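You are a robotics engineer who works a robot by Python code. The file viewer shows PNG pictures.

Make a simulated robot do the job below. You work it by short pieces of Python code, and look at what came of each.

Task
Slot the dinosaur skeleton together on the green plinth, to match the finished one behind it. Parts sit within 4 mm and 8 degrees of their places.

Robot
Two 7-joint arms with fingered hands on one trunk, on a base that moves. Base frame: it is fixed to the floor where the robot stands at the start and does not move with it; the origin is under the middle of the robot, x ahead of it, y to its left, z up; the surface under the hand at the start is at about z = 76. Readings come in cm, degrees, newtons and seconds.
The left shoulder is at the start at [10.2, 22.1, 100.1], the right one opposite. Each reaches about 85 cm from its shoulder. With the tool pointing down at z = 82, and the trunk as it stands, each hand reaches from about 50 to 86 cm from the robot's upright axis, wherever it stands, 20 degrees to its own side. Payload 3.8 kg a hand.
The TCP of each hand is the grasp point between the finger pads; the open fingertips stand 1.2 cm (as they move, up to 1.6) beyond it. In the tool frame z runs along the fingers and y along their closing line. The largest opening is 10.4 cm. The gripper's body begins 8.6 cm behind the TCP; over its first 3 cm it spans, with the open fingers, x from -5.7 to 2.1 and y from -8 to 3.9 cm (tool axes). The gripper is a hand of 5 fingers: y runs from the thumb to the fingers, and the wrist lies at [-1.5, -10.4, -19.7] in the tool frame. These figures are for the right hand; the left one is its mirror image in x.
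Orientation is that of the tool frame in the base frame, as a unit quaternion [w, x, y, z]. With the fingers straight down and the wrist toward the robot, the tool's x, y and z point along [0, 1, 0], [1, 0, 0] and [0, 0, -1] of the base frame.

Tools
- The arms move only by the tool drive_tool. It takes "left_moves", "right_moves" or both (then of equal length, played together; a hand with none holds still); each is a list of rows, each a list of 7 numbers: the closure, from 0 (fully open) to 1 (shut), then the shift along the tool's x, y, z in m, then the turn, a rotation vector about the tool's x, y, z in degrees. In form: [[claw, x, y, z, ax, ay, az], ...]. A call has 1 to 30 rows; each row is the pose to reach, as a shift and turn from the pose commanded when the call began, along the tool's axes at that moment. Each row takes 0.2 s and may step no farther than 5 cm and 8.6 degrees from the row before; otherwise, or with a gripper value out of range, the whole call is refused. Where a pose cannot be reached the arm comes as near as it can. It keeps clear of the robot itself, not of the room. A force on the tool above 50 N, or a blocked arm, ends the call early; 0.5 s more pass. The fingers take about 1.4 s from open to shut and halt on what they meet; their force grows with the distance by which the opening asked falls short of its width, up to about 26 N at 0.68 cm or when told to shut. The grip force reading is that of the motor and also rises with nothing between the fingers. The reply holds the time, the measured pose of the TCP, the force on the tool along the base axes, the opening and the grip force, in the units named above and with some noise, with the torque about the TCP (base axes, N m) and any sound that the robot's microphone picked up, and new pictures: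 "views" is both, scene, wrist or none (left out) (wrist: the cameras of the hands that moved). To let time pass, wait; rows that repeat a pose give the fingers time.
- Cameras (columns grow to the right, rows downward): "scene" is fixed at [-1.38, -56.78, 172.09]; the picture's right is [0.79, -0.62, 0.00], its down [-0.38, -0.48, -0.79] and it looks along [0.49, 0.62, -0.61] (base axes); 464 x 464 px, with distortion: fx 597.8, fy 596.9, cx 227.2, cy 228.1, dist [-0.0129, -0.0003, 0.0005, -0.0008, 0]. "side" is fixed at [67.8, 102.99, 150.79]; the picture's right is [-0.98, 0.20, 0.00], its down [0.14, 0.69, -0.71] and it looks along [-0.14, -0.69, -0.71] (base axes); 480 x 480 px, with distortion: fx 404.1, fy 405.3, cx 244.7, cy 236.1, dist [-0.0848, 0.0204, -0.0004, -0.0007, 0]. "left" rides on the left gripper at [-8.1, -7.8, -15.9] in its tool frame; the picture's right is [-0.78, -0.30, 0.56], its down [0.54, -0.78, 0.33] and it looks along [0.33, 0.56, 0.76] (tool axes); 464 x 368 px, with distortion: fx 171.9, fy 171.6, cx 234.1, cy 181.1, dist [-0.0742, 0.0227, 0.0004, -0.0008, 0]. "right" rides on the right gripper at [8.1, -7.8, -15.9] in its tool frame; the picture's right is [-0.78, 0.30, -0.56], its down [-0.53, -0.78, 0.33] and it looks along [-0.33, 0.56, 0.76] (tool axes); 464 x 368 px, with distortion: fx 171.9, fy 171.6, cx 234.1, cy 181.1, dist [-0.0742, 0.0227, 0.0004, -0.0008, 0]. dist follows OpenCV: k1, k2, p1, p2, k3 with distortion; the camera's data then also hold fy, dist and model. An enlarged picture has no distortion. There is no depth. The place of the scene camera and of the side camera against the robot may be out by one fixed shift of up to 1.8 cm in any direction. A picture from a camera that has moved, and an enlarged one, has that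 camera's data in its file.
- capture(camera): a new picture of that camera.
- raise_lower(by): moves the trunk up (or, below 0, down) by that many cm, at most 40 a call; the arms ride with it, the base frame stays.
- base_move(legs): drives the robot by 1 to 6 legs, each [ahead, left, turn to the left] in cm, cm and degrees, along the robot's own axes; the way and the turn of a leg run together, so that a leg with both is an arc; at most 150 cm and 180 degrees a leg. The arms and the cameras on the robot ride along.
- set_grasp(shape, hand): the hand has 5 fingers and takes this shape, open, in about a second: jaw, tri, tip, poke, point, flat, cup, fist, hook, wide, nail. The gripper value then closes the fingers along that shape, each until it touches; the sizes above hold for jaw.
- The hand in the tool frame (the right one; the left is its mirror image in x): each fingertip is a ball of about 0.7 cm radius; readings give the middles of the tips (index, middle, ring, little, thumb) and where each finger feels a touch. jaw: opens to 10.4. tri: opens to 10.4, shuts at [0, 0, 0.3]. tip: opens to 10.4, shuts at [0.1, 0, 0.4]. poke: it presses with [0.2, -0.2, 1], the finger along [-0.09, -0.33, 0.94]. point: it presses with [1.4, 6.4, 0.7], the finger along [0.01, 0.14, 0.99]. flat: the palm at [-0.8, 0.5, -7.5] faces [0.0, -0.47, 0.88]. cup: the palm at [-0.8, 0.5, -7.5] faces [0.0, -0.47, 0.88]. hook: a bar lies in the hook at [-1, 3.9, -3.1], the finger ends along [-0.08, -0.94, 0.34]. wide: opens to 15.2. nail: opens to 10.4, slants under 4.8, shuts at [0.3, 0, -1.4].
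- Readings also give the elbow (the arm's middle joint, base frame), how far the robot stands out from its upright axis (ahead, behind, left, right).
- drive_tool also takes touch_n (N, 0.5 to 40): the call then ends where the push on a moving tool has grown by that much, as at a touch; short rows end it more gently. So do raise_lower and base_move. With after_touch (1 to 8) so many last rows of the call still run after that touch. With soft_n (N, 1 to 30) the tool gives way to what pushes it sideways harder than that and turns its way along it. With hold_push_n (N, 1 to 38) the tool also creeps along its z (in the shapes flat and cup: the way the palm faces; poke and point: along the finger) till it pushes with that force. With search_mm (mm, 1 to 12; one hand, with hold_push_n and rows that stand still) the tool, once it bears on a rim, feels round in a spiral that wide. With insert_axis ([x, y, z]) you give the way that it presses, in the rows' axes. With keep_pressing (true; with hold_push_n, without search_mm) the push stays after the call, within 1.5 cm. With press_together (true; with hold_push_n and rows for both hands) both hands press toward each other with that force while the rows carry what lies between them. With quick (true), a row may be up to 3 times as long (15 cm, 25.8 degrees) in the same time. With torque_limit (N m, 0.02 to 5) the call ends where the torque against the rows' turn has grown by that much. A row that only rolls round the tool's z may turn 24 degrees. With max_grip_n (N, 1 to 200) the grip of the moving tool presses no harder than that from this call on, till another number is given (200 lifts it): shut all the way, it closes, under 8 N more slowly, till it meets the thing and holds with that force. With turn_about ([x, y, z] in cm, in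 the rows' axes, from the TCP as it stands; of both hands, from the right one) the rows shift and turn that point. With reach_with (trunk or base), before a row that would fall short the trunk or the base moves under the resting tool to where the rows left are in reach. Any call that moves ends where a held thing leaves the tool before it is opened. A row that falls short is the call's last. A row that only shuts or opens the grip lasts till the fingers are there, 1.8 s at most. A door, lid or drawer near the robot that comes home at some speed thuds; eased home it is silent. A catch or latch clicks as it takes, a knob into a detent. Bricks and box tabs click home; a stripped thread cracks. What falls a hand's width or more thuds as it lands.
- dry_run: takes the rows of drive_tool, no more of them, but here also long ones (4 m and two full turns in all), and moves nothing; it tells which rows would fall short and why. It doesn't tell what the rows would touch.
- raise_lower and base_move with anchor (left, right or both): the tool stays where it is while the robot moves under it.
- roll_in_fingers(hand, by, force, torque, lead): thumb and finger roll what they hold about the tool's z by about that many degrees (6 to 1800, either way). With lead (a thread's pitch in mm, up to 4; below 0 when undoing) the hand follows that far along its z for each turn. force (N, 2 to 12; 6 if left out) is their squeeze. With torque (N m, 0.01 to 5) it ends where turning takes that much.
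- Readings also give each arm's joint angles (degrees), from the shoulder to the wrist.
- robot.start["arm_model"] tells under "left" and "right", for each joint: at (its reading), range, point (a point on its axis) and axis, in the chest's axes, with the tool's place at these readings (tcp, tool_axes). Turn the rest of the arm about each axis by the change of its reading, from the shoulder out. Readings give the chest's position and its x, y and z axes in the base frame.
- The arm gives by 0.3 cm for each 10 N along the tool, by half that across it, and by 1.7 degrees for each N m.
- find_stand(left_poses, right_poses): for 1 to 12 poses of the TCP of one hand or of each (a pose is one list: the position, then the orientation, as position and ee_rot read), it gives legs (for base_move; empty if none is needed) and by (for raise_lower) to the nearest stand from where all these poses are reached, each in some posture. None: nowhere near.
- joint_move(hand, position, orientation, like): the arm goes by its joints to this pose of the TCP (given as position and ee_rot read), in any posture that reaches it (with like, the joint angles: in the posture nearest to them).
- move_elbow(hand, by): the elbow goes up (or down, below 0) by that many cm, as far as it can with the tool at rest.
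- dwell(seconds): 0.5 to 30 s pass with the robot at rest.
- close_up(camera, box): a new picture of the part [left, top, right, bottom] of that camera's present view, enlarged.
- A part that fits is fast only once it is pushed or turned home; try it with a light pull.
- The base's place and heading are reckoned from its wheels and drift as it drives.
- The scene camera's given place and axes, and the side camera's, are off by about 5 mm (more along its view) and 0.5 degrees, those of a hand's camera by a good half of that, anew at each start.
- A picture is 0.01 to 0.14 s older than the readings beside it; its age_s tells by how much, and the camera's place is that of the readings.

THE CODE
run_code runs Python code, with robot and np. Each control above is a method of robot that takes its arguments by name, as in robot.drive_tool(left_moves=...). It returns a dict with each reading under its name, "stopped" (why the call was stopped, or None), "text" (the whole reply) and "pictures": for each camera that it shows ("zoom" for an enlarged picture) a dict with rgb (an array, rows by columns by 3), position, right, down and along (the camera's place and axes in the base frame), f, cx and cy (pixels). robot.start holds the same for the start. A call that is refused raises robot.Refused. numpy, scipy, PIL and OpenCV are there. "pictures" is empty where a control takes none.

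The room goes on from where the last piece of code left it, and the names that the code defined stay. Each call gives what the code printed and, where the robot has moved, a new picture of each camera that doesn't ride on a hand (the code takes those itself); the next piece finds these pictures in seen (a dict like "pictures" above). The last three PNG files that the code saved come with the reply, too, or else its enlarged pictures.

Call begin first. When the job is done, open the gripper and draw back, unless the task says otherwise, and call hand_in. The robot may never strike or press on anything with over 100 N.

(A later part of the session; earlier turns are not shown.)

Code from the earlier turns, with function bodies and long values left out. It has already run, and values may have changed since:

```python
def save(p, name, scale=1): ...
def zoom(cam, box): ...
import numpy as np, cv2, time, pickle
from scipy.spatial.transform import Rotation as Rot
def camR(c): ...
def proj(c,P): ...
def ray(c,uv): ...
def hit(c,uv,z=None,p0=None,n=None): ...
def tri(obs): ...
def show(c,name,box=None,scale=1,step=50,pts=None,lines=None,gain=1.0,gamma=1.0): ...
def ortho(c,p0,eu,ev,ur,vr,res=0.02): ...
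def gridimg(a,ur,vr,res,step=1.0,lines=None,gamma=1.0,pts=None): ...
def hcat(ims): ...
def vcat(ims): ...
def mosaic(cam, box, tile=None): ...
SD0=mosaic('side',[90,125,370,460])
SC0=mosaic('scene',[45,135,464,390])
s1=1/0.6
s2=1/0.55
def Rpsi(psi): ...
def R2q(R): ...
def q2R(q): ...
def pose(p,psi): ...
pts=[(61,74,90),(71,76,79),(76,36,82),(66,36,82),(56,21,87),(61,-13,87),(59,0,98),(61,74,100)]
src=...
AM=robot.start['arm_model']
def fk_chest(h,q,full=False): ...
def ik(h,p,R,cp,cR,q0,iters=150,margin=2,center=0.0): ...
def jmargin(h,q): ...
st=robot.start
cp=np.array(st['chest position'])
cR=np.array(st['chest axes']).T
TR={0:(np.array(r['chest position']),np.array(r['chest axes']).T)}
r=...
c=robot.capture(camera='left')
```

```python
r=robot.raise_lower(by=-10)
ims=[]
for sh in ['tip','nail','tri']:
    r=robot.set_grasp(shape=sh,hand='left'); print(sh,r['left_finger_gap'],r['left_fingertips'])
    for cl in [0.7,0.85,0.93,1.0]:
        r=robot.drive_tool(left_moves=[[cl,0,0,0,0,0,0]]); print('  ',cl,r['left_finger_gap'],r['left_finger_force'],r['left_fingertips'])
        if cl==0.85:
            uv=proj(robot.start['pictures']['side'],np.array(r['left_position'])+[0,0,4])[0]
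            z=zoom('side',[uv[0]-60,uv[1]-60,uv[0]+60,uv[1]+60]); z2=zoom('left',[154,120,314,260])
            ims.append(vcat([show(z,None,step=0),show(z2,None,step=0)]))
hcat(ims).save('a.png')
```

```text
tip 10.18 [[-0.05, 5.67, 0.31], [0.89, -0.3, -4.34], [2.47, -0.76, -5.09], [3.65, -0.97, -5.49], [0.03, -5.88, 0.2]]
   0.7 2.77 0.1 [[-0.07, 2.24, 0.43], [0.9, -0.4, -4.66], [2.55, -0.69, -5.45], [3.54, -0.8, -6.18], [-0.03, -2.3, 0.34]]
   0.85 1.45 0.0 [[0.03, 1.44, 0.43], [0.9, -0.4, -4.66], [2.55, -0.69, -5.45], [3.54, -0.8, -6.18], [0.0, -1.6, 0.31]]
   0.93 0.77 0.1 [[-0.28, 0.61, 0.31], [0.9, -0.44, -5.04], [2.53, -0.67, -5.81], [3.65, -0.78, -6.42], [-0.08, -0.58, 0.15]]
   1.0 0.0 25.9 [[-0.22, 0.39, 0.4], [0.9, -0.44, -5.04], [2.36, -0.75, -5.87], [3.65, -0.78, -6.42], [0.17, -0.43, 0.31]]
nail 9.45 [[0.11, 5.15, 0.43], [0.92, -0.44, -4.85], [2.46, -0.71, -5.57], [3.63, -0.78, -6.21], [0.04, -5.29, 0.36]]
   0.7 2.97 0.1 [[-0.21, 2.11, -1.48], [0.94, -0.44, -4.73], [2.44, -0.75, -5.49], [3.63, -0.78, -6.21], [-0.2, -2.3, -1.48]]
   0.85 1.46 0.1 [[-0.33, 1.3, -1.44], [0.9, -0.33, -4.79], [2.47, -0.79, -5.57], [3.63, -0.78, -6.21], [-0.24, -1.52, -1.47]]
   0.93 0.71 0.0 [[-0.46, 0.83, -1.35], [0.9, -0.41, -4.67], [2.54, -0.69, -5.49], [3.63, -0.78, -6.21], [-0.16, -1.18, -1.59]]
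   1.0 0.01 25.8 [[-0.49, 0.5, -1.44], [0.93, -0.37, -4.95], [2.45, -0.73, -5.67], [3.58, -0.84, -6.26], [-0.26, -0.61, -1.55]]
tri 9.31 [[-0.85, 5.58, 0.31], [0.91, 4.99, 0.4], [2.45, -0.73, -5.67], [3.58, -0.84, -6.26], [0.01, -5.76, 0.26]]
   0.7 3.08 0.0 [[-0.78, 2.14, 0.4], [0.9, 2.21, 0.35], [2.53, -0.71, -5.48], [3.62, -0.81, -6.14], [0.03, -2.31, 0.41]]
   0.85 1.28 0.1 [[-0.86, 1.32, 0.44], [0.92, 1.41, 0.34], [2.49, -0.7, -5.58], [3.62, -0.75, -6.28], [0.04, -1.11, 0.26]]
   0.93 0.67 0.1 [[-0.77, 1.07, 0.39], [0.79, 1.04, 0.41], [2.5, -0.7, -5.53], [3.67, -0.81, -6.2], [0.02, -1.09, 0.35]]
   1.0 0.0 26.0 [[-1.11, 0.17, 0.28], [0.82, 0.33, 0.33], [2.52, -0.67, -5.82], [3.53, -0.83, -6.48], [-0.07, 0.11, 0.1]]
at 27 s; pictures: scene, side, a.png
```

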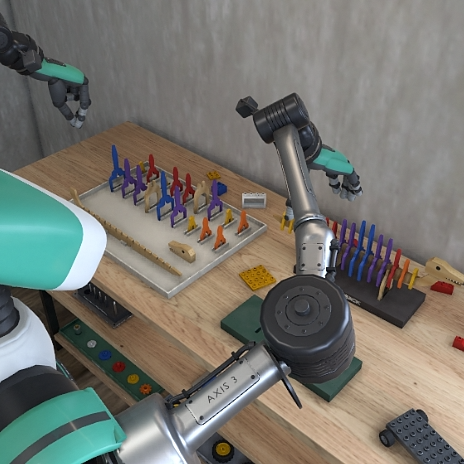

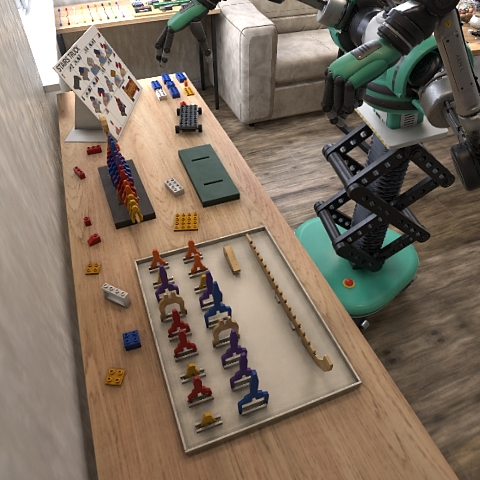

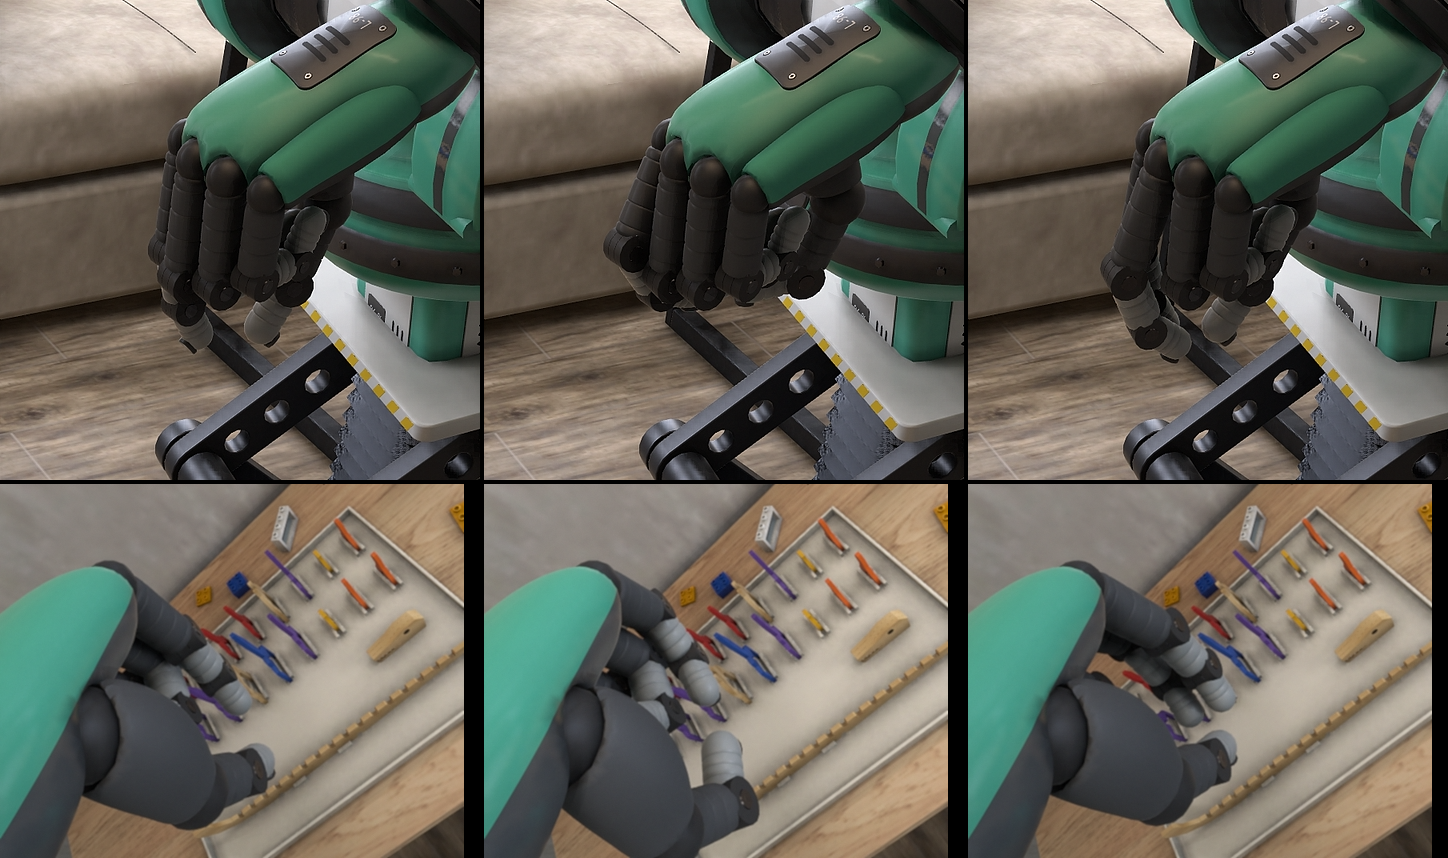

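```python
r=robot.set_grasp(shape='tip',hand='left'); r=robot.set_grasp(shape='tip',hand='right')
z=zoom('side',[270,180,450,360]); a=np.linspace(0,2*np.pi,60)
L=[proj(z,np.c_[R_*np.cos(a),R_*np.sin(a),np.full(60,zz)]) for R_,zz in [(25,20),(31.6,0)]]
z2=zoom('scene',[0,200,264,464])
E=lambda y,zz,d=0:[45.3-0.165*y+d,y,zz]
L2=[proj(z2,[E(-30,76),E(100,76)])]+[proj(z2,[E(y,76),E(y,0)]) for y in [40,70,95]]
hcat([show(z,None,lines=L,step=0),show(z2,None,lines=L2,step=0)]).save('a.png')
def chest_at(bx,by,hd,tr):
    p,R=TR[tr]; Rz=Rot.from_euler('z',hd,degrees=True).as_matrix(); return np.array([bx,by,0])+Rz@p, Rz@R
rng=np.random.default_rng(0)
def best_ik(h,p,R,cp,cR,n=8):
    rg=np.array(AM[h]['range']); out=[]
    for i in range(n):
        q,e=ik(h,p,R,cp,cR,rng.uniform(rg[:,0],rg[:,1]),iters=80,center=8)
        if e<0.05: out.append((jmargin(h,q).min(),q))
    return sorted(out,key=lambda x:-x[0])
t=time.time()
for h,psi,st_ in [('left',9,(5,25,-20,10)),('left',-81,(5,28,-20,10)),('left',-81,(5,28,0,10)),('right',9,(3,52,0,0)),('right',99,(3,45,20,0))]:
    cp,cR=chest_at(*st_); print(h,psi,st_)
    for p in pts[:7]:
        o=best_ik(h,p,Rpsi(psi),cp,cR); print('   ',p,len(o),np.round(o[0][1]) if o else None, round(o[0][0]) if o else None)
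print(time.time()-t)
```

```text
left 9 (5, 25, -20, 10)
    (61, 74, 90) 5 [128.  15. 108. 101. -73. -59. -97.] 38
    (71, 76, 79) 5 [ 70.  91. -84.  69.  95. -31.   8.] 56
    (76, 36, 82) 6 [ 101.   56. -107.   88.   53.  -59.   76.] 40
    (66, 36, 82) 3 [ 37.  55. -32. 113.  28. -85.  65.] 30
    (56, 21, 87) 4 [  65.   41.  -63.  121.   30. -108.   89.] 7
    (61, -13, 87) 0 None None
    (59, 0, 98) 6 [ 119.    2. -105.   72.   76.  -88.   99.] 25
left -81 (5, 28, -20, 10)
    (61, 74, 90) 5 [ 67.  93. -64.  59. -48.  89.  83.] 26
    (71, 76, 79) 0 None None
    (76, 36, 82) 4 [ 86.  47. -82.  52. -62.  64. 113.] 50
    (66, 36, 82) 6 [ 43.  52. -26.  88. -96.  75. 133.] 39
    (56, 21, 87) 5 [ 82.  56. -78. 109.  87. -54. -11.] 35
    (61, -13, 87) 0 None None
    (59, 0, 98) 3 [101.  14. -81.  68.  92. -62.  -8.] 37
left -81 (5, 28, 0, 10)
    (61, 74, 90) 5 [111.  18. 122.  38.  83. 102.  49.] 13
    (71, 76, 79) 0 None None
    (76, 36, 82) 0 None None
    (66, 36, 82) 3 [ 92.  30. -94.  64. -62.  57. 121.] 51
    (56, 21, 87) 1 [ 127.   11. -135.   88.  -21.   27.  128.] 12
    (61, -13, 87) 0 None None
    (59, 0, 98) 0 None None
right 9 (3, 52, 0, 0)
    (61, 74, 90) 6 [125. -14. -92.  60.  73. -77.  69.] 9
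    (71, 76, 79) 0 None None
    (76, 36, 82) 3 [ 74.  12. -21.  75.  23. -87.   9.] 28
    (66, 36, 82) 0 None None
    (56, 21, 87) 3 [ 69.  83. -37. 122.  76. -71.  29.] 22
    (61, -13, 87) 7 [128.  29. 106.  42.  96.  79.  98.] 36
    (59, 0, 98) 7 [  8. 108.  22.  78. 114. -68. -15.] 39
right 99 (3, 45, 20, 0)
    (61, 74, 90) 1 [ 94.  -4. -33.  54.  62. -92. -37.] 19
    (71, 76, 79) 0 None None
    (76, 36, 82) 4 [ 118.   46. -106.   47.  -42.   81.   97.] 34
    (66, 36, 82) 6 [104.  68. -81.  87. -59.  76. 117.] 39
    (56, 21, 87) 2 [ 61. 104. -40. 104. 137. -82. -77.] 27
    (61, -13, 87) 0 None None
    (59, 0, 98) 4 [ -1. 134. -41.  47.  11. 111.  50.] 4
5.031420707702637
at 29 s; pictures: scene, side, a.png
```

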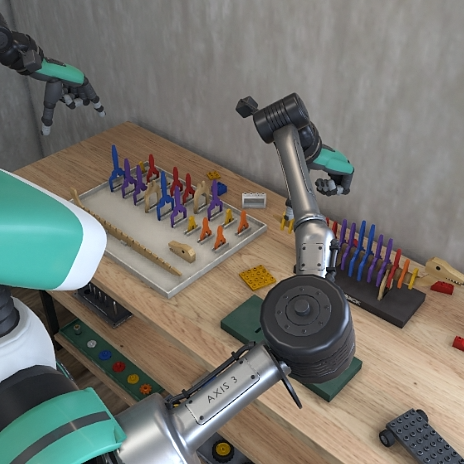

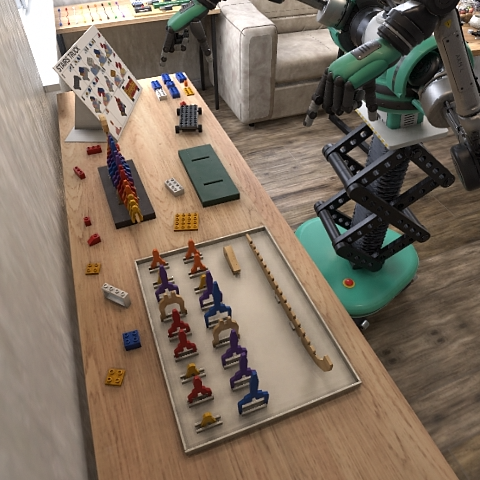

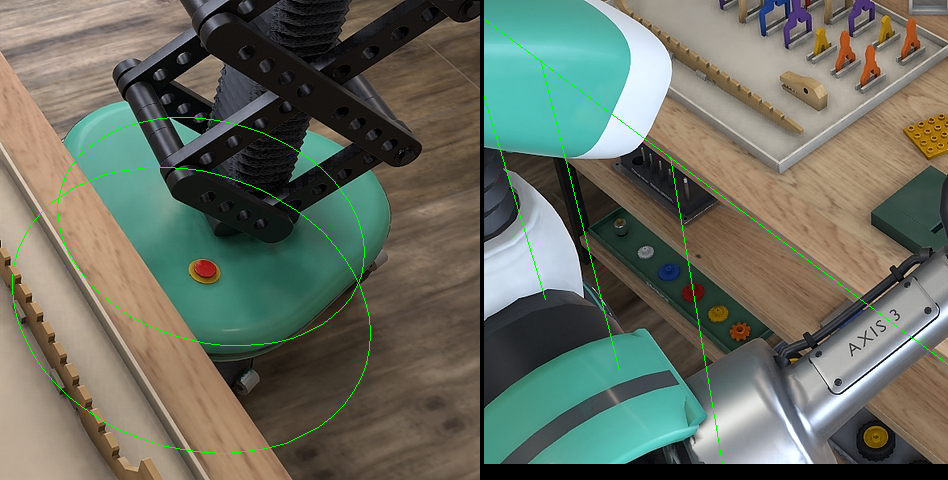

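```python
yawT=np.radians(8.6); ex=np.array([np.cos(yawT),np.sin(yawT),0]); ey=np.array([-np.sin(yawT),np.cos(yawT),0]); ez=np.array([0,0,1.])
# rail front-top edge midpoints in the displayed side mosaic
feet={'B':(605,1030),'Y':(440,1085),'R':(413,993),'O':(266,515),'P':(563,930),'L':(318,692)}
ims=[]
for k,uv in feet.items():
    p=hit(SD0,np.array(uv)*s1,z=77.0)[0]-0.6*ey; print(k,p)
    p[2]=76.3
    ims.append(gridimg(ortho(SD0,p,ex,ez,(-4.5,4.5),(-1,14),0.025),(-4.5,4.5),(-1,14),0.025,gamma=0.7))
vcat([hcat(ims[:3]),hcat(ims[3:])]).save('a.png')
```

```text
B [60.395 74.428 77.   ]
Y [68.946 75.389 77.   ]
R [69.681 70.599 77.   ]
O [75.359 36.424 77.   ]
P [61.443 68.868 77.   ]
L [73.033 51.263 77.   ]
at 29 s; pictures: a.png
```

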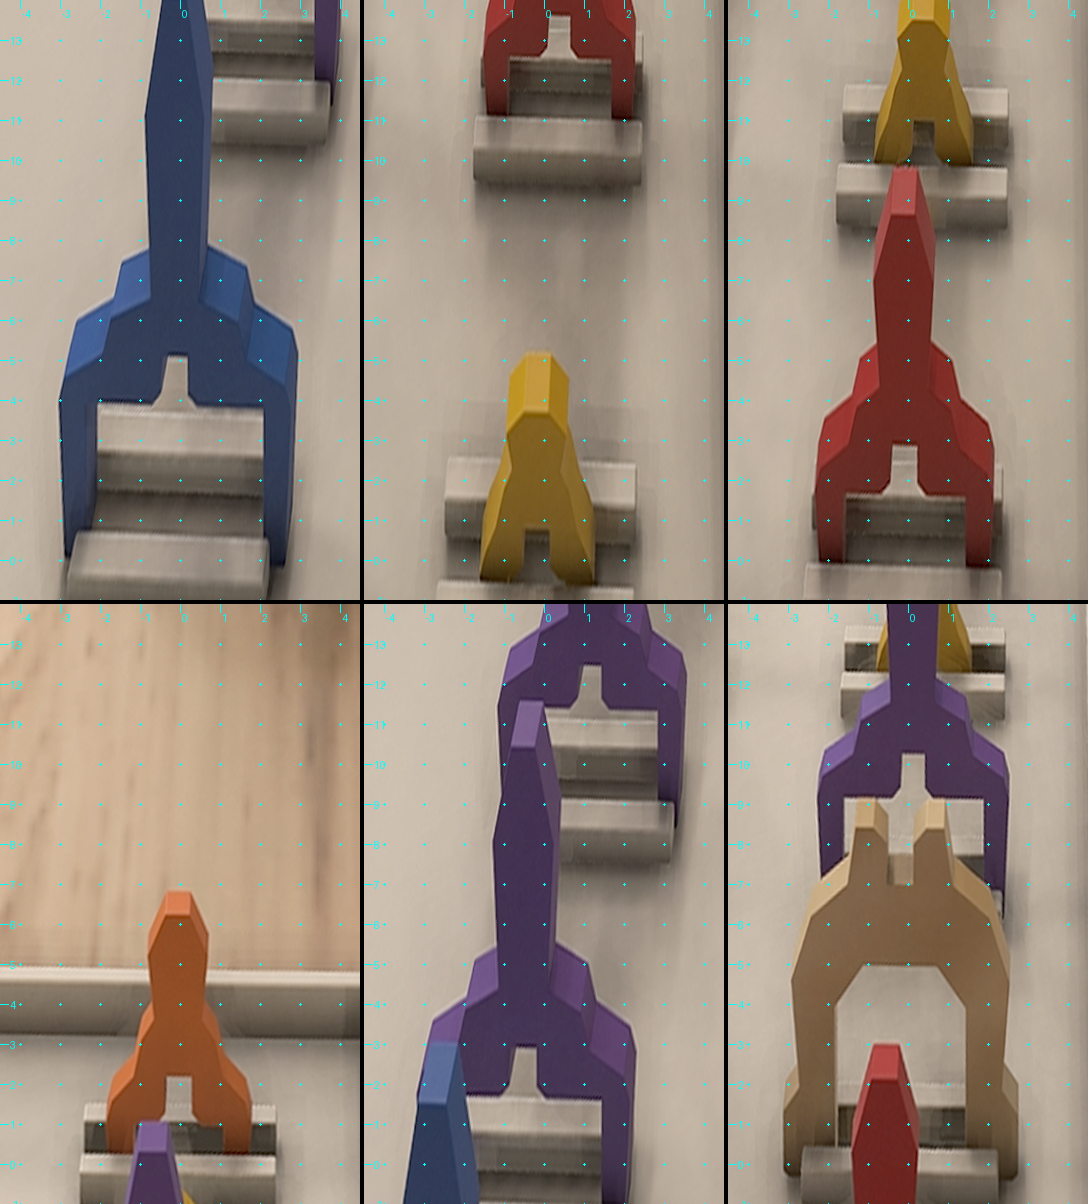

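```python
key=[(60.4,74.4,90),(69,75.4,79.5),(69,75.4,96),(75.4,36.4,82),(66.5,35,82),(66.5,35,100),(56,21,87),(58.5,3,97),(58.5,3,101),(60.8,-11,87),(60.8,-11,92)]
seedq=np.array([60,55,-55,100,40,-75,70.])
def clear(bx,by,hd):
    n=np.array([np.cos(np.radians(9.4)),np.sin(np.radians(9.4))]); d=(np.array([44.3,0])-[bx,by])@n
    # rounded triangle: corner discs
    ext=max(19.6*np.cos(np.radians(hd+a-9.4))+12 for a in [60,-60,180]); return d-ext
res=[]
t=time.time()
for tr in [0,10,20]:
  for hd in [-40,-30,-20,-10,0]:
    for by in [10,15,20,25,30]:
      bx=max([b for b in np.arange(-5,20,1.) if clear(b,by,hd)>3])
      for b in [bx,bx-4]:
        cp,cR=chest_at(b,by,hd,tr); ms=[]
        for p in key:
            q,e=ik('left',p,Rpsi(9),cp,cR,seedq,iters=70,center=8); ms.append(jmargin('left',q).min() if e<0.05 else -e)
        res.append((min(ms),tr,hd,b,by,np.round(ms)))
res.sort(key=lambda x:-x[0])
for x in res[:14]: print(x)
print(time.time()-t)
```

```text
(np.float64(15.079903122926112), 20, -20, np.float64(9.0), 15, array([37., 32., 50., 60., 38., 25., 18., 15., 15., 17., 19.]))
(np.float64(14.26784354206761), 20, -40, np.float64(2.0), 20, array([29., 29., 33., 63., 40., 27., 20., 16., 14., 31., 25.]))
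(np.float64(13.991664559589424), 20, -30, np.float64(7.0), 20, array([27., 34., 36., 57., 36., 22., 19., 14., 14., 19., 22.]))
(np.float64(13.419101786484099), 20, -30, np.float64(3.0), 20, array([28., 33., 44., 64., 45., 32., 26., 17., 16., 13., 18.]))
(np.float64(13.247672012575208), 20, -40, np.float64(5.0), 25, array([20., 40., 24., 55., 35., 21., 20., 14., 13., 21., 24.]))
(np.float64(12.630853335840044), 20, -30, np.float64(8.0), 15, array([30., 32., 38., 54., 34., 20., 13., 14., 13., 24., 19.]))
(np.float64(12.298938977644411), 20, -40, np.float64(6.0), 20, array([23., 39., 24., 52., 32., 18., 13., 13., 12., 25., 20.]))
(np.float64(11.709582158781842), 10, -30, np.float64(3.0), 20, array([19., 37., 35., 50., 28., 27., 12., 16., 17., 20., 17.]))
(np.float64(11.29436028545851), 10, -20, np.float64(5.0), 15, array([32., 40., 51., 51., 30., 28., 11., 17., 19., 20., 17.]))
(np.float64(11.28360864418903), 10, -20, np.float64(8.0), 20, array([23., 47., 38., 45., 24., 21., 11., 19., 19., 12., 12.]))
(np.float64(11.276633239456373), 10, -30, np.float64(6.0), 25, array([11., 26., 25., 43., 23., 20., 12., 17., 17., 15., 15.]))
(np.float64(10.742129042050266), 0, -20, np.float64(4.0), 20, array([22., 40., 42., 33., 21., 11., 11., 17., 15., 15., 14.]))
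(np.float64(9.783259054437423), 10, -10, np.float64(8.0), 10, array([45., 27., 37., 52., 32., 28., 10., 18., 20., 19., 18.]))
(np.float64(9.48792091233298), 10, -30, np.float64(2.0), 25, array([18., 43., 33., 47., 31., 22., 15., 14., 16.,  9., 10.]))
19.559210538864136
at 29 s; pictures: none, as the robot has not moved
```

```python
def elbow(h,q,cp,cR): return cp+cR@fk_chest(h,q,True)[2][3]
cp,cR=chest_at(7,16,-22,20)
for p in key:
    q,e=ik('left',p,Rpsi(9),cp,cR,seedq,iters=70,center=8); print(p,np.round(q),round(e,2),np.round(elbow('left',q,cp,cR)))
def track(h,path,q,cp,cR,center=3):
    m=99; Q=[]
    for p,R in path:
        q2,e=ik(h,p,R,cp,cR,q,iters=45,center=center)
        if e>0.1 or np.abs(q2-q).max()>40: return -1,Q
        q=q2; Q.append(q); m=min(m,jmargin(h,q).min())
    return m,Q
def spath(a,b,pm,n=18):
    P0=np.array([50,51,79.]);P1=np.array([58.5,1,85.]); pm=np.array(pm,float)
    out=[(P0,Rpsi(a)),(P0+[0,0,8],Rpsi(a)),(P0+[0,0,16],Rpsi(a))]
    for s in np.linspace(0,1,n+1)[1:]:
        out.append(((1-s)**2*(P0+[0,0,16])+2*s*(1-s)*pm+s*s*(P1+[0,0,10]),Rpsi(a+(b-a)*s)))
    return out+[(P1+[0,0,5],Rpsi(b)),(P1,Rpsi(b))]
t=time.time()
for h,st_ in [('left',(7,16,-22,20)),('left',(7,16,-22,10)),('left',(10,15,0,10)),('left',(10,15,0,0)),('right',(8,30,10,10)),('right',(7,35,25,10)),('right',(8,30,10,0))]:
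    cp,cR=chest_at(*st_)
    for a,b in [(9,-171),(9,189),(189,9),(-171,9)]:
        path=spath(a,b,(54,25,100)); o=best_ik(h,*path[0],cp,cR,n=14); seen_=[]; best=(-1,[])
        for m0,q in o:
            if any(np.abs(q-s).max()<20 for s in seen_): continue
            seen_.append(q); m,Q=track(h,path,q,cp,cR)
            if (m,len(Q))>(best[0],len(best[1])): best=(m,Q)
        print(h,st_,a,b,len(seen_),round(best[0],1),len(best[1]),*( [np.round(best[1][0]),np.round(best[1][-1])] if best[0]>0 else []))
print(time.time()-t)
```

```text
(60.4, 74.4, 90) [ 67. 109. -98.  78. 116. -23. -12.] 0.0 [ 23.  64. 126.]
(69, 75.4, 79.5) [ 21.  69. -30.  30. 112. -34. -35.] 0.0 [ 34.  58. 112.]
(69, 75.4, 96) [ 55.  97. -73.  58. 114. -38. -15.] 0.0 [ 29.  63. 124.]
(75.4, 36.4, 82) [ 47.  61. -60.  80.  37. -52.  63.] 0.0 [ 39.  53. 112.]
(66.5, 35, 82) [ 39.  72. -62. 103.  29. -57.  80.] 0.0 [ 35.  57. 114.]
(66.5, 35, 100) [ 53.  82. -53. 116.  50. -74.  68.] 0.0 [ 34.  60. 120.]
(56, 21, 87) [ 46.  59. -68. 123.  23. -87.  94.] 0.0 [ 38.  53. 111.]
(58.5, 3, 97) [ 78.  28. -82. 100.  40. -99.  98.] 0.0 [ 47.  36. 116.]
(58.5, 3, 101) [  87.   28.  -85.  100.   48. -100.   99.] 0.0 [ 47.  36. 120.]
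(60.8, -11, 87) [ 68.  -7. -77.  49.  23. -83.  89.] 0.0 [ 40.  20. 111.]
(60.8, -11, 92) [ 73.  -4. -77.  55.  28. -89.  89.] 0.0 [ 41.  21. 113.]
left (7, 16, -22, 20) 9 -171 7 -1 21
left (7, 16, -22, 20) 9 189 7 -1 3
left (7, 16, -22, 20) 189 9 5 2.3 23 [ 63.  79. -95.  80. -71.  86.  25.] [  90.   17. -116.   87. -129.   76.  -64.]
left (7, 16, -22, 20) -171 9 6 11.5 23 [  14.   73.  -34.   80.   94.  -97. -152.] [ 59.  20. -77.  87.  21. -91.  95.]
left (7, 16, -22, 10) 9 -171 7 -1 1
left (7, 16, -22, 10) 9 189 6 -1 1
left (7, 16, -22, 10) 189 9 5 -1 16
left (7, 16, -22, 10) -171 9 9 8.7 23 [  24.   99.  -42.   99.  115.  -92. -151.] [ 103.   25. -104.  102.   55.  -90.  113.]
left (10, 15, 0, 10) 9 -171 7 -1 20
left (10, 15, 0, 10) 9 189 5 -1 4
left (10, 15, 0, 10) 189 9 5 2.0 23 [ 90.  64. -99.  89. -73. 103.  34.] [ 110.   -5. -111.   88. -116.   78.  -71.]
left (10, 15, 0, 10) -171 9 5 -1 16
left (10, 15, 0, 0) 9 -171 0 -1 0
left (10, 15, 0, 0) 9 189 0 -1 0
left (10, 15, 0, 0) 189 9 6 -1 6
left (10, 15, 0, 0) -171 9 7 -1 16
right (8, 30, 10, 10) 9 -171 3 2.0 23 [  97.   -0. -109.   95. -132.   80.  -73.] [ 112.   55. -120.   79.  -65.  106.   22.]
right (8, 30, 10, 10) 9 189 4 2.0 23 [ 53.  -0. -71.  95.   6. -98.  72.] [ 108.   56. -114.   80.  112. -109. -157.]
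right (8, 30, 10, 10) 189 9 0 -1 0
right (8, 30, 10, 10) -171 9 0 -1 0
right (7, 35, 25, 10) 9 -171 2 -1 14
right (7, 35, 25, 10) 9 189 4 -1 17
right (7, 35, 25, 10) 189 9 2 11.6 23 [  89.   18.  -96.   69.  118.  -93. -115.] [ 87. 128. -96. 126.  73. -37.  22.]
right (7, 35, 25, 10) -171 9 3 -1 14
right (8, 30, 10, 0) 9 -171 1 -1 14
right (8, 30, 10, 0) 9 189 0 -1 0
right (8, 30, 10, 0) 189 9 2 2.0 23 [ 107.  -12.  -90.   51.  123. -104. -112.] [ 97. 109. -70. 134.  80. -61.  32.]
right (8, 30, 10, 0) -171 9 1 -1 3
18.032182931900024
at 29 s; pictures: none, as the robot has not moved
```

```python
r=robot.raise_lower(by=10); print(r['stopped'])
r=robot.base_move(legs=[[0,16,0],[0,0,-22]]); print(r['stopped'],r['robot x, y, heading'])
x,y,hd=r['robot x, y, heading']; d=Rot.from_euler('z',-hd,degrees=True).apply([7-x,16-y,0])
r=robot.base_move(legs=[[float(d[0]),float(d[1]),0]]); print(r['text'])
```

```text
None
None [0.29, 15.84, -21.7]
time_s: 37.1
left_position: [59.4, 43.14, 126.39]
left_ee_rot: [0.001, 0.827, 0.562, 0.001]
left_contact_force: [-0.9, -0.6, 0.5]
left_moment: [0.0, -0.02, 0.0]
left_finger_gap: 9.85
left_finger_force: 0.1
left_shape: tip
left_fingertips: [[-0.08, 5.96, 0.2], [0.9, -0.27, -4.63], [2.47, -0.85, -5.67], [3.71, -0.8, -6.21], [-0.04, -5.92, 0.2]]
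left_joint angles: [42.7, 78.1, 10.9, 105.3, 81.7, -105.4, 13.3]
left_elbow: [33.58, 59.88, 119.98]
right_position: [64.37, -5.83, 121.67]
right_ee_rot: [0.0, 0.827, 0.562, 0.002]
right_contact_force: [0.2, -0.1, -0.1]
right_moment: [-0.03, -0.02, 0.0]
right_finger_gap: 9.77
right_finger_force: 0.1
right_shape: tip
right_fingertips: [[-0.01, 5.82, 0.22], [-0.89, -0.33, -4.71], [-2.5, -0.68, -5.53], [-3.65, -0.84, -6.19], [0.01, -5.99, 0.13]]
right_joint angles: [113.8, 10.0, -88.6, 61.6, -104.0, 80.6, -127.4]
right_elbow: [25.94, -17.57, 132.74]
trunk travel left (down, up): [-30.1, 15.5]
robot x, y, heading: [6.98, 15.76, -21.6]
stands out: [68.3, 38.3, 57.1, 34.1]
chest position: [5.33, 16.33, 123.03]
chest axes: [[0.9276, -0.3682, -0.0625], [0.369, 0.9294, 0.0011], [0.0576, -0.0241, 0.998]]
at 37 s; pictures: scene, side
```

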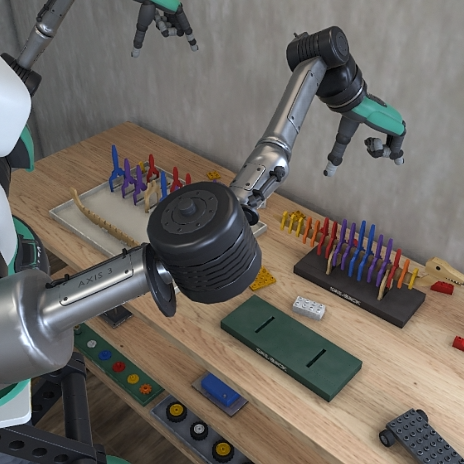

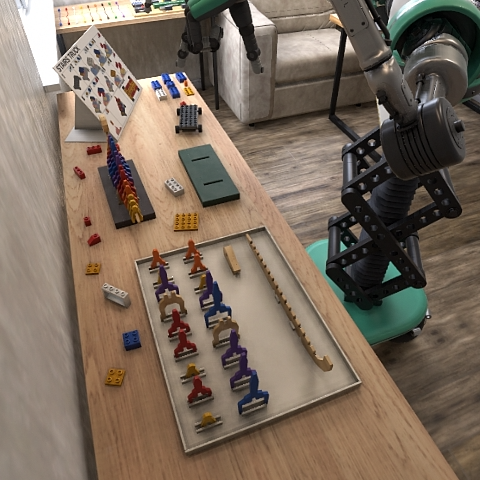

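```python
src=r'''
S={'r':None}; CL={'left':0.0,'right':0.0}
def upd(r):
    if 'left_position' in r: S['r']=r
    return r
def cur(h):
    r=S['r']; return np.array(r[h+'_position'],float), q2R(r[h+'_ee_rot'])
def chest():
    r=S['r']; M=np.array(r['chest axes']).T; U,_,Vt=np.linalg.svd(M); return np.array(r['chest position']),U@Vt
def rd(s=0.5): return upd(robot.dwell(seconds=s))
def rows_to(h,p,R,step=3.0,ang=6.0,claw=None,frm=None,ease=True):
    p0,R0=cur(h) if frm is None else frm
    dp=R0.T@(np.asarray(p,float)-p0); rv=np.degrees(Rot.from_matrix(R0.T@R).as_rotvec())
    n=max(np.linalg.norm(dp)/step,np.linalg.norm(rv)/ang)
    if ease and n>2:
        n=int(np.ceil(n+1.5)); w=np.ones(n); w[0]=w[-1]=0.35; w[1]=w[-2]=0.9; s=np.cumsum(w)/w.sum()
    else:
        n=max(1,int(np.ceil(n))); s=np.arange(1,n+1)/n
    c=CL[h] if claw is None else claw
    return [[float(c)]+[float(x) for x in dp*k/100]+[float(x) for x in rv*k] for k in s]
def go(h,p,R=None,step=3.0,ang=6.0,claw=None,fix=0,quiet=True,**kw):
    if R is None: R=cur(h)[1]
    if claw is not None: CL[h]=claw
    for k in range(6):
        rows=rows_to(h,p,R,step,ang); more=len(rows)>30
        r=upd(robot.drive_tool(**{h+'_moves':rows[:30]},**kw))
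        if r['stopped'] or not more: break
    for k in range(fix):
        e=np.linalg.norm(cur(h)[0]-p); a=np.degrees(Rot.from_matrix(cur(h)[1].T@R).magnitude())
        if r['stopped'] or (e<0.025 and a<0.2) or e>1.5: break
        rows=rows_to(h,p,R,step,ang); r=upd(robot.drive_tool(**{h+'_moves':rows+rows[-1:]},**kw))
    e=np.linalg.norm(cur(h)[0]-p); a=np.degrees(Rot.from_matrix(cur(h)[1].T@R).magnitude())
    if r['stopped'] or ((e>0.4 or a>1.5) and 'touch_n' not in kw) or not quiet: print(h,'stopped:',r['stopped'],'err %.2f cm %.2f deg'%(e,a),r[h+'_position'],np.round(r[h+'_joint angles']),r[h+'_contact_force'])
    return r
def grip(h,c,n=2,**kw):
    CL[h]=c; return upd(robot.drive_tool(**{h+'_moves':[[float(c),0,0,0,0,0,0]]*n},**kw))
def jmove(h,p,R,like=None):
    kw={} if like is None else {'like':[float(x) for x in like]}
    r=upd(robot.joint_move(hand=h,position=[float(x) for x in p],orientation=R2q(R),**kw))
    if r['stopped']: print('jmove stopped',r['stopped'])
    return r
def stat(h):
    r=S['r']; print(h,r[h+'_position'],r[h+'_ee_rot'],'q',np.round(r[h+'_joint angles']),'elb',r[h+'_elbow'],'F',r[h+'_contact_force'],'gap',r[h+'_finger_gap'],r[h+'_finger_force'],'chest',r['chest position'])
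'''
open('lib3.py','w').write(src); exec(src)
rd()
SC1=mosaic('scene',[210,195,464,400]); pickle.dump(SC1,open('m1.pkl','wb'))
show(SC1,'a.png',scale=0.9,step=100)
print(SC1['f'],SC1['rgb'].shape)
```

```text
3550.2 (1224, 1514, 3)
at 42 s; pictures: scene, side, a.png
```

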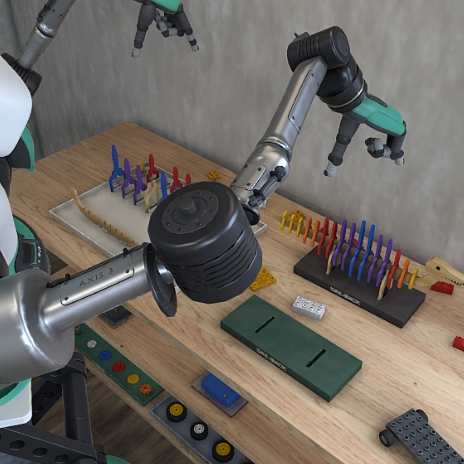

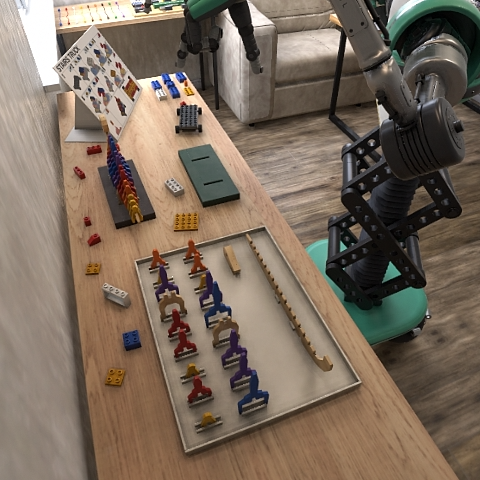

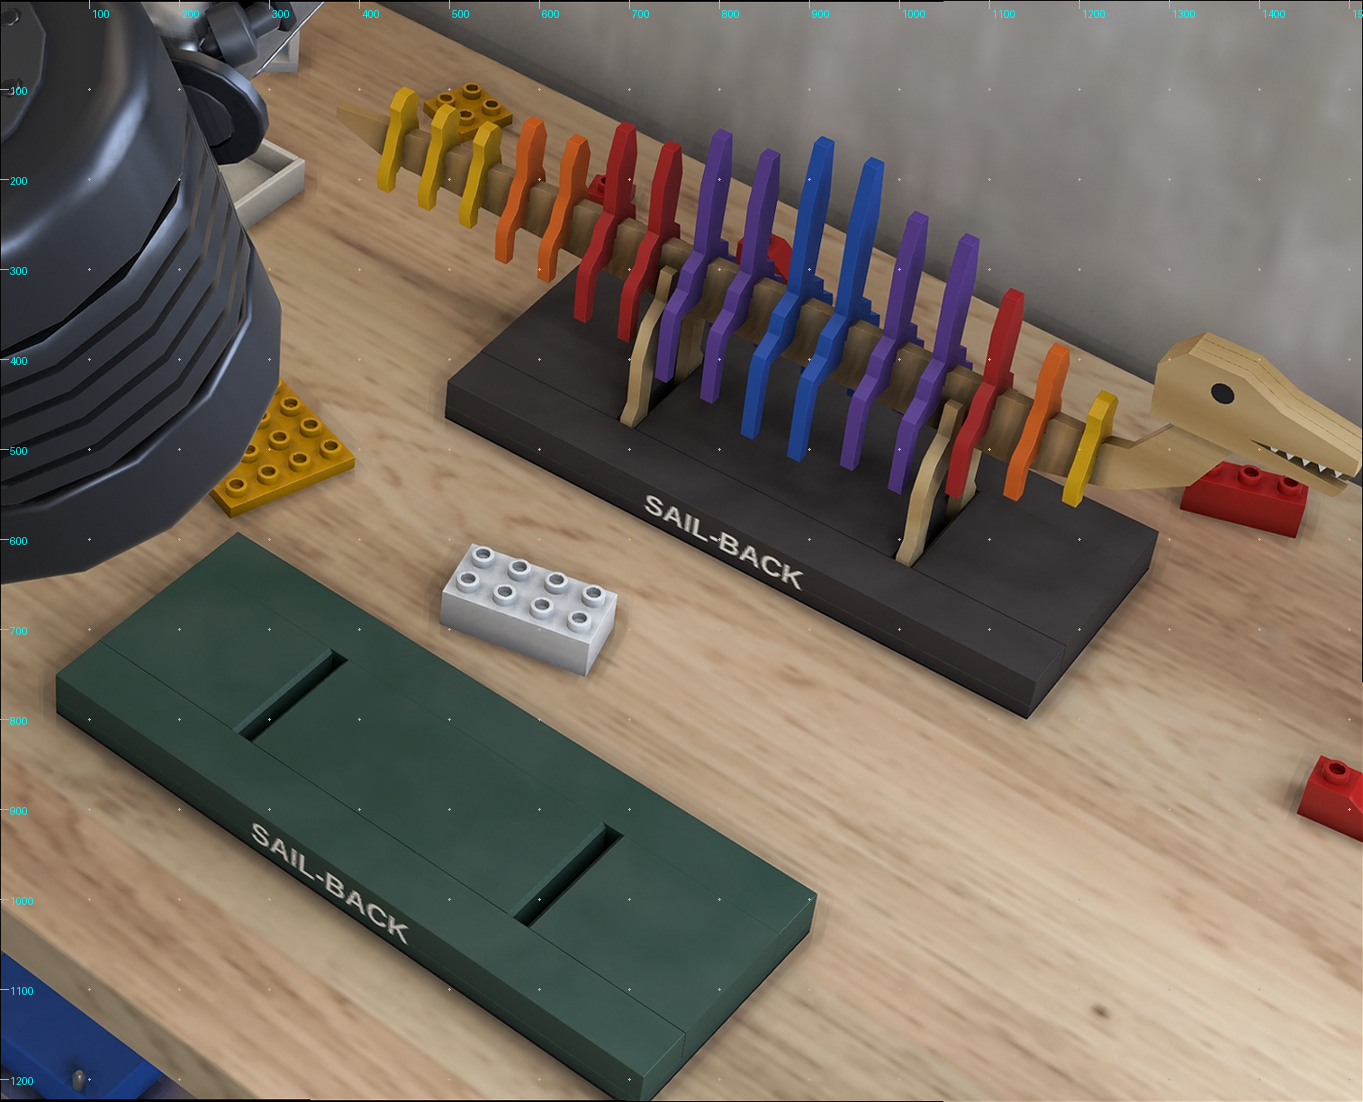

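```python
src=r'''
DIM={'scene':(464,464),'side':(480,480),'left':(464,368),'right':(464,368)}
def zoom(cam, box):
    z=robot.close_up(camera=cam, box=[int(b) for b in box])['pictures']['zoom']; z['cam']=cam
    if cam in('left','right'): z['hand']=cur(cam)
    return z
def mosaic(cam, box, k=6):
    W,H=DIM[cam]; tw,th=int(W//k+1),int(H//k+1); ov=6 if k>4 else 14
    box=[max(0,box[0]),max(0,box[1]),min(W,box[2]),min(H,box[3])]
    nx=max(1,int(np.ceil((box[2]-box[0]-ov)/(tw-ov)))); ny=max(1,int(np.ceil((box[3]-box[1]-ov)/(th-ov))))
    xs=np.linspace(box[0],box[2]-tw,nx) if nx>1 else [(box[0]+box[2]-tw)/2]; ys=np.linspace(box[1],box[3]-th,ny) if ny>1 else [(box[1]+box[3]-th)/2]
    T=[zoom(cam,[min(max(x,0),W-tw),min(max(y,0),H-th),min(max(x,0),W-tw)+tw,min(max(y,0),H-th)+th]) for y in ys for x in xs]
    if len(T)==1: return T[0]
    f=max(t['f'] for t in T)
    lo=np.min([[(-t['cx'])/t['f'],(-t['cy'])/t['f']] for t in T],0)*f
    hi=np.max([[(t['rgb'].shape[1]-t['cx'])/t['f'],(t['rgb'].shape[0]-t['cy'])/t['f']] for t in T],0)*f
    sz=(hi-lo).astype(int); acc=np.zeros((sz[1],sz[0],3),'float32'); ws=np.zeros((sz[1],sz[0]),'float32')
    for t in T:
        s=f/t['f']; M=np.array([[s,0,-t['cx']*s-lo[0]],[0,s,-t['cy']*s-lo[1]]])
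        h,w=t['rgb'].shape[:2]; wt=np.minimum.outer(np.minimum(np.arange(h),np.arange(h)[::-1]),np.minimum(np.arange(w),np.arange(w)[::-1])).astype('float32')**2
        a=cv2.warpAffine(t['rgb'].astype('float32'),M,tuple(int(s_) for s_ in sz),flags=cv2.INTER_CUBIC,borderMode=cv2.BORDER_REPLICATE); w_=cv2.warpAffine(wt,M,tuple(int(s_) for s_ in sz))
        acc+=a*w_[...,None]; ws+=w_
    out={k_:np.mean([t[k_] for t in T],0) for k_ in ['position','right','down','along']}
    out.update(f=f,cx=-lo[0],cy=-lo[1],rgb=np.clip(acc/np.maximum(ws,1e-6)[...,None],0,255).astype('uint8'),cam=cam,valid=ws>4)
    if 'hand' in T[0]: out['hand']=T[0]['hand']
    return out
def Rt(psi,pitch=0,roll=0):
    return Rpsi(psi)@Rot.from_euler('xy',[pitch,roll],degrees=True).as_matrix()
'''
open('lib4.py','w').write(src); exec(src)
print('blue top', tri([(SC1,np.array([824,141])/0.9),(SD0,np.array([96,64])/0.6)]))
VR=[]
for p,R in [((66,-12,104),Rt(0)),((68,-22,98),Rt(10,-25)),((62,-20,90),Rt(-10,-45))]:
    print(robot.dry_run(right_moves=rows_to('right',p,R,step=8,ang=20))['text'])
    r=go('right',p,R); rd(); stat('right')
    VR.append(mosaic('right',[0,40,280,330],k=3))
hcat([show(v,None,scale=0.5,step=0) for v in VR]).save('a.png')
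```

```text
blue top (array([84.035,  5.654, 94.534]), [0.8259136949116953, 0.8259136949116811])
every row is in reach
right fingertips at the last pose, as now bent (base frame): [[71.8, -12.1, 103.9], [65.7, -13.0, 108.8], [65.3, -14.6, 109.6], [65.2, -15.7, 110.3], [60.0, -12.1, 103.9]]
right [65.99, -12.2, 104.15] [0.0, 0.707, 0.707, -0.001] q [  96.   23.  -92.   68. -104.   57. -152.] elb [24.16, -24.05, 123.68] F [0.8, 1.1, 1.0] gap 9.77 0.0 chest [5.77, 16.52, 123.05]
every row is in reach
right fingertips at the last pose, as now bent (base frame): [[73.2, -21.0, 100.2], [65.9, -23.2, 102.1], [65.5, -24.9, 102.6], [65.3, -26.0, 103.2], [62.7, -22.8, 95.2]]
right stopped: None err 0.43 cm 0.63 deg [67.74, -21.66, 98.03] [  93.   36. -109.   69.  -90.    9. -174.] [-0.2, 0.3, 0.4]
right [67.75, -21.65, 98.06] [0.143, 0.631, 0.744, 0.164] q [  93.   36. -109.   69.  -90.    9. -174.] elb [19.39, -28.98, 121.54] F [-0.5, 0.0, 0.9] gap 9.77 0.0 chest [5.76, 16.52, 123.1]
right hand would fall short: row 2 (row 2: joint 5, 7 at its end (1 is at the shoulder); short by 1.9 cm and 6.0 degrees; another posture of the arm reaches the last pose; with reach_with the robot looks for a place from which the rows are in reach)
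right fingertips at the last pose, as now bent (base frame): [[66.4, -21.0, 93.9], [58.5, -20.6, 93.0], [57.5, -22.1, 93.3], [56.7, -23.1, 93.7], [58.1, -19.6, 85.5]]
right stopped: None err 1.88 cm 5.51 deg [63.07, -20.88, 91.27] [  23.   18.  -20.   86. -164.   19. -173.] [-0.1, -0.3, 0.8]
right [63.09, -20.83, 91.24] [0.261, 0.693, 0.628, 0.242] q [  23.   18.  -21.   86. -164.   19. -173.] elb [9.08, -17.43, 97.08] F [-0.2, 0.0, -0.6] gap 9.77 0.1 chest [5.77, 16.32, 123.0]
at 56 s; pictures: scene, side, a.png
```

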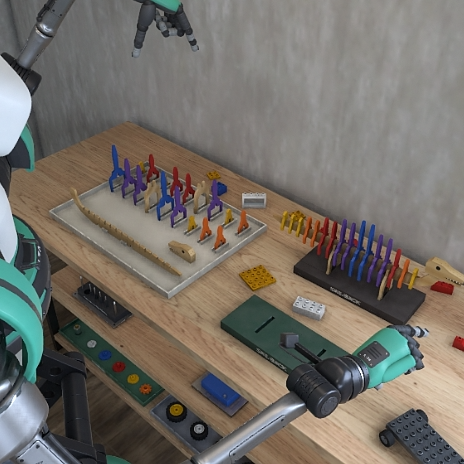

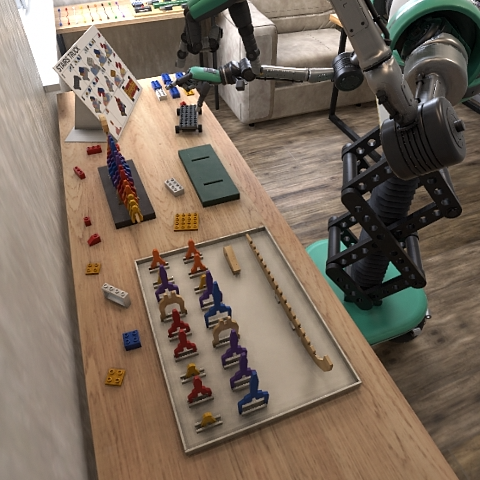

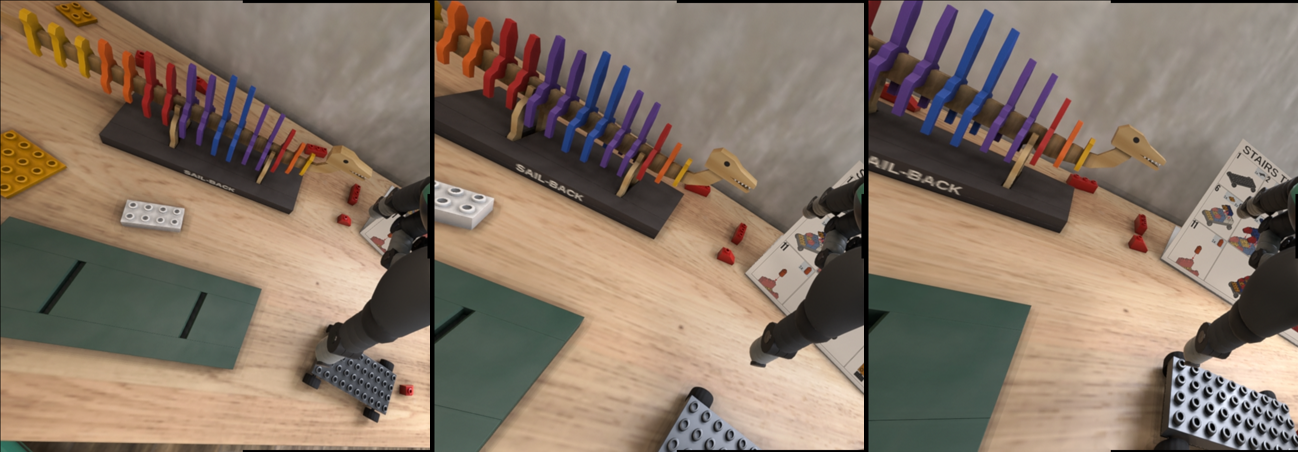

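```python
def ok(h,p,R,v=True):
    t=robot.dry_run(**{h+'_moves':rows_to(h,p,R,step=5,ang=10,ease=False)})['text']
    if 'every row is in reach' in t: return True
    if v: print(t.split('\n')[0])
    return False
def sgo(h,p,R=None,**kw):
    if R is None: R=cur(h)[1]
    if not ok(h,p,R): raise RuntimeError('not reachable')
    return go(h,p,R,**kw)
p,R=cur('right'); sgo('right',p+[-4,-2,6],R)
cp,cR=chest()
q,e=ik('right',(36,-38,98),Rt(-25,-30),cp,cR,[20,25,10,90,-30,-40,0],center=8); print(q,e,elbow('right',q,cp,cR))
jmove('right',(36,-38,98),Rt(-25,-30),like=q); stat('right')
q,e=ik('left',(64,40,104),Rt(9),cp,cR,seedq,center=8); print(q,e)
jmove('left',(64,40,104),Rt(9),like=q); stat('left')
grip('left',0.75)
VL=[]
def view(p,R,box=[200,20,464,340],k=3):
    sgo('left',p,R); rd(); stat('left'); VL.append(mosaic('left',box,k=k))
view((64,40,104),Rt(9))
view((62,20,98),Rt(9))
view((62,6,92),Rt(-15))
hcat([show(v,None,scale=0.45,step=0) for v in VL]).save('a.png')
```

```text
[-10.695  21.73   26.85  126.348  34.806 -52.137  -4.918] 2.4651244013872174e-14 [ -7.117 -15.367  96.216]
right [36.08, -38.0, 97.96] [0.218, 0.815, 0.519, 0.138] q [-17.  34.  25. 126.  34. -45.   8.] elb [-10.65, -19.57, 99.85] F [1.2, 0.1, 0.3] gap 9.77 0.0 chest [5.64, 16.45, 122.93]
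[ 52.652  94.757 -48.601 119.939  60.385 -69.833  63.26 ] 3.8620613045728904e-14
left [64.02, 39.95, 103.91] [0.001, 0.65, 0.76, 0.001] q [ 46.  95. -43. 120.  60. -69.  64.] elb [29.45, 62.41, 124.75] F [-0.8, 1.0, 0.6] gap 9.85 0.2 chest [5.65, 16.44, 122.89]
left [63.98, 40.07, 104.07] [0.001, 0.65, 0.76, -0.003] q [ 46.  96. -42. 120.  61. -69.  64.] elb [29.13, 62.29, 124.81] F [0.0, 0.5, -0.9] gap 2.62 0.2 chest [5.65, 16.44, 122.89]
left [62.09, 20.14, 98.03] [-0.002, 0.649, 0.761, 0.0] q [ 55.  55. -54. 117.  35. -96.  78.] elb [40.36, 50.54, 112.26] F [-1.1, 0.2, 0.0] gap 2.62 0.1 chest [5.73, 16.4, 122.93]
left [62.15, 5.77, 91.96] [-0.001, 0.792, 0.61, 0.001] q [ 58.  35. -65. 100.  29. -80.  64.] elb [42.88, 41.25, 109.11] F [0.7, 0.6, 1.3] gap 2.61 0.1 chest [5.76, 16.45, 122.98]
at 78 s; pictures: scene, side, a.png
```

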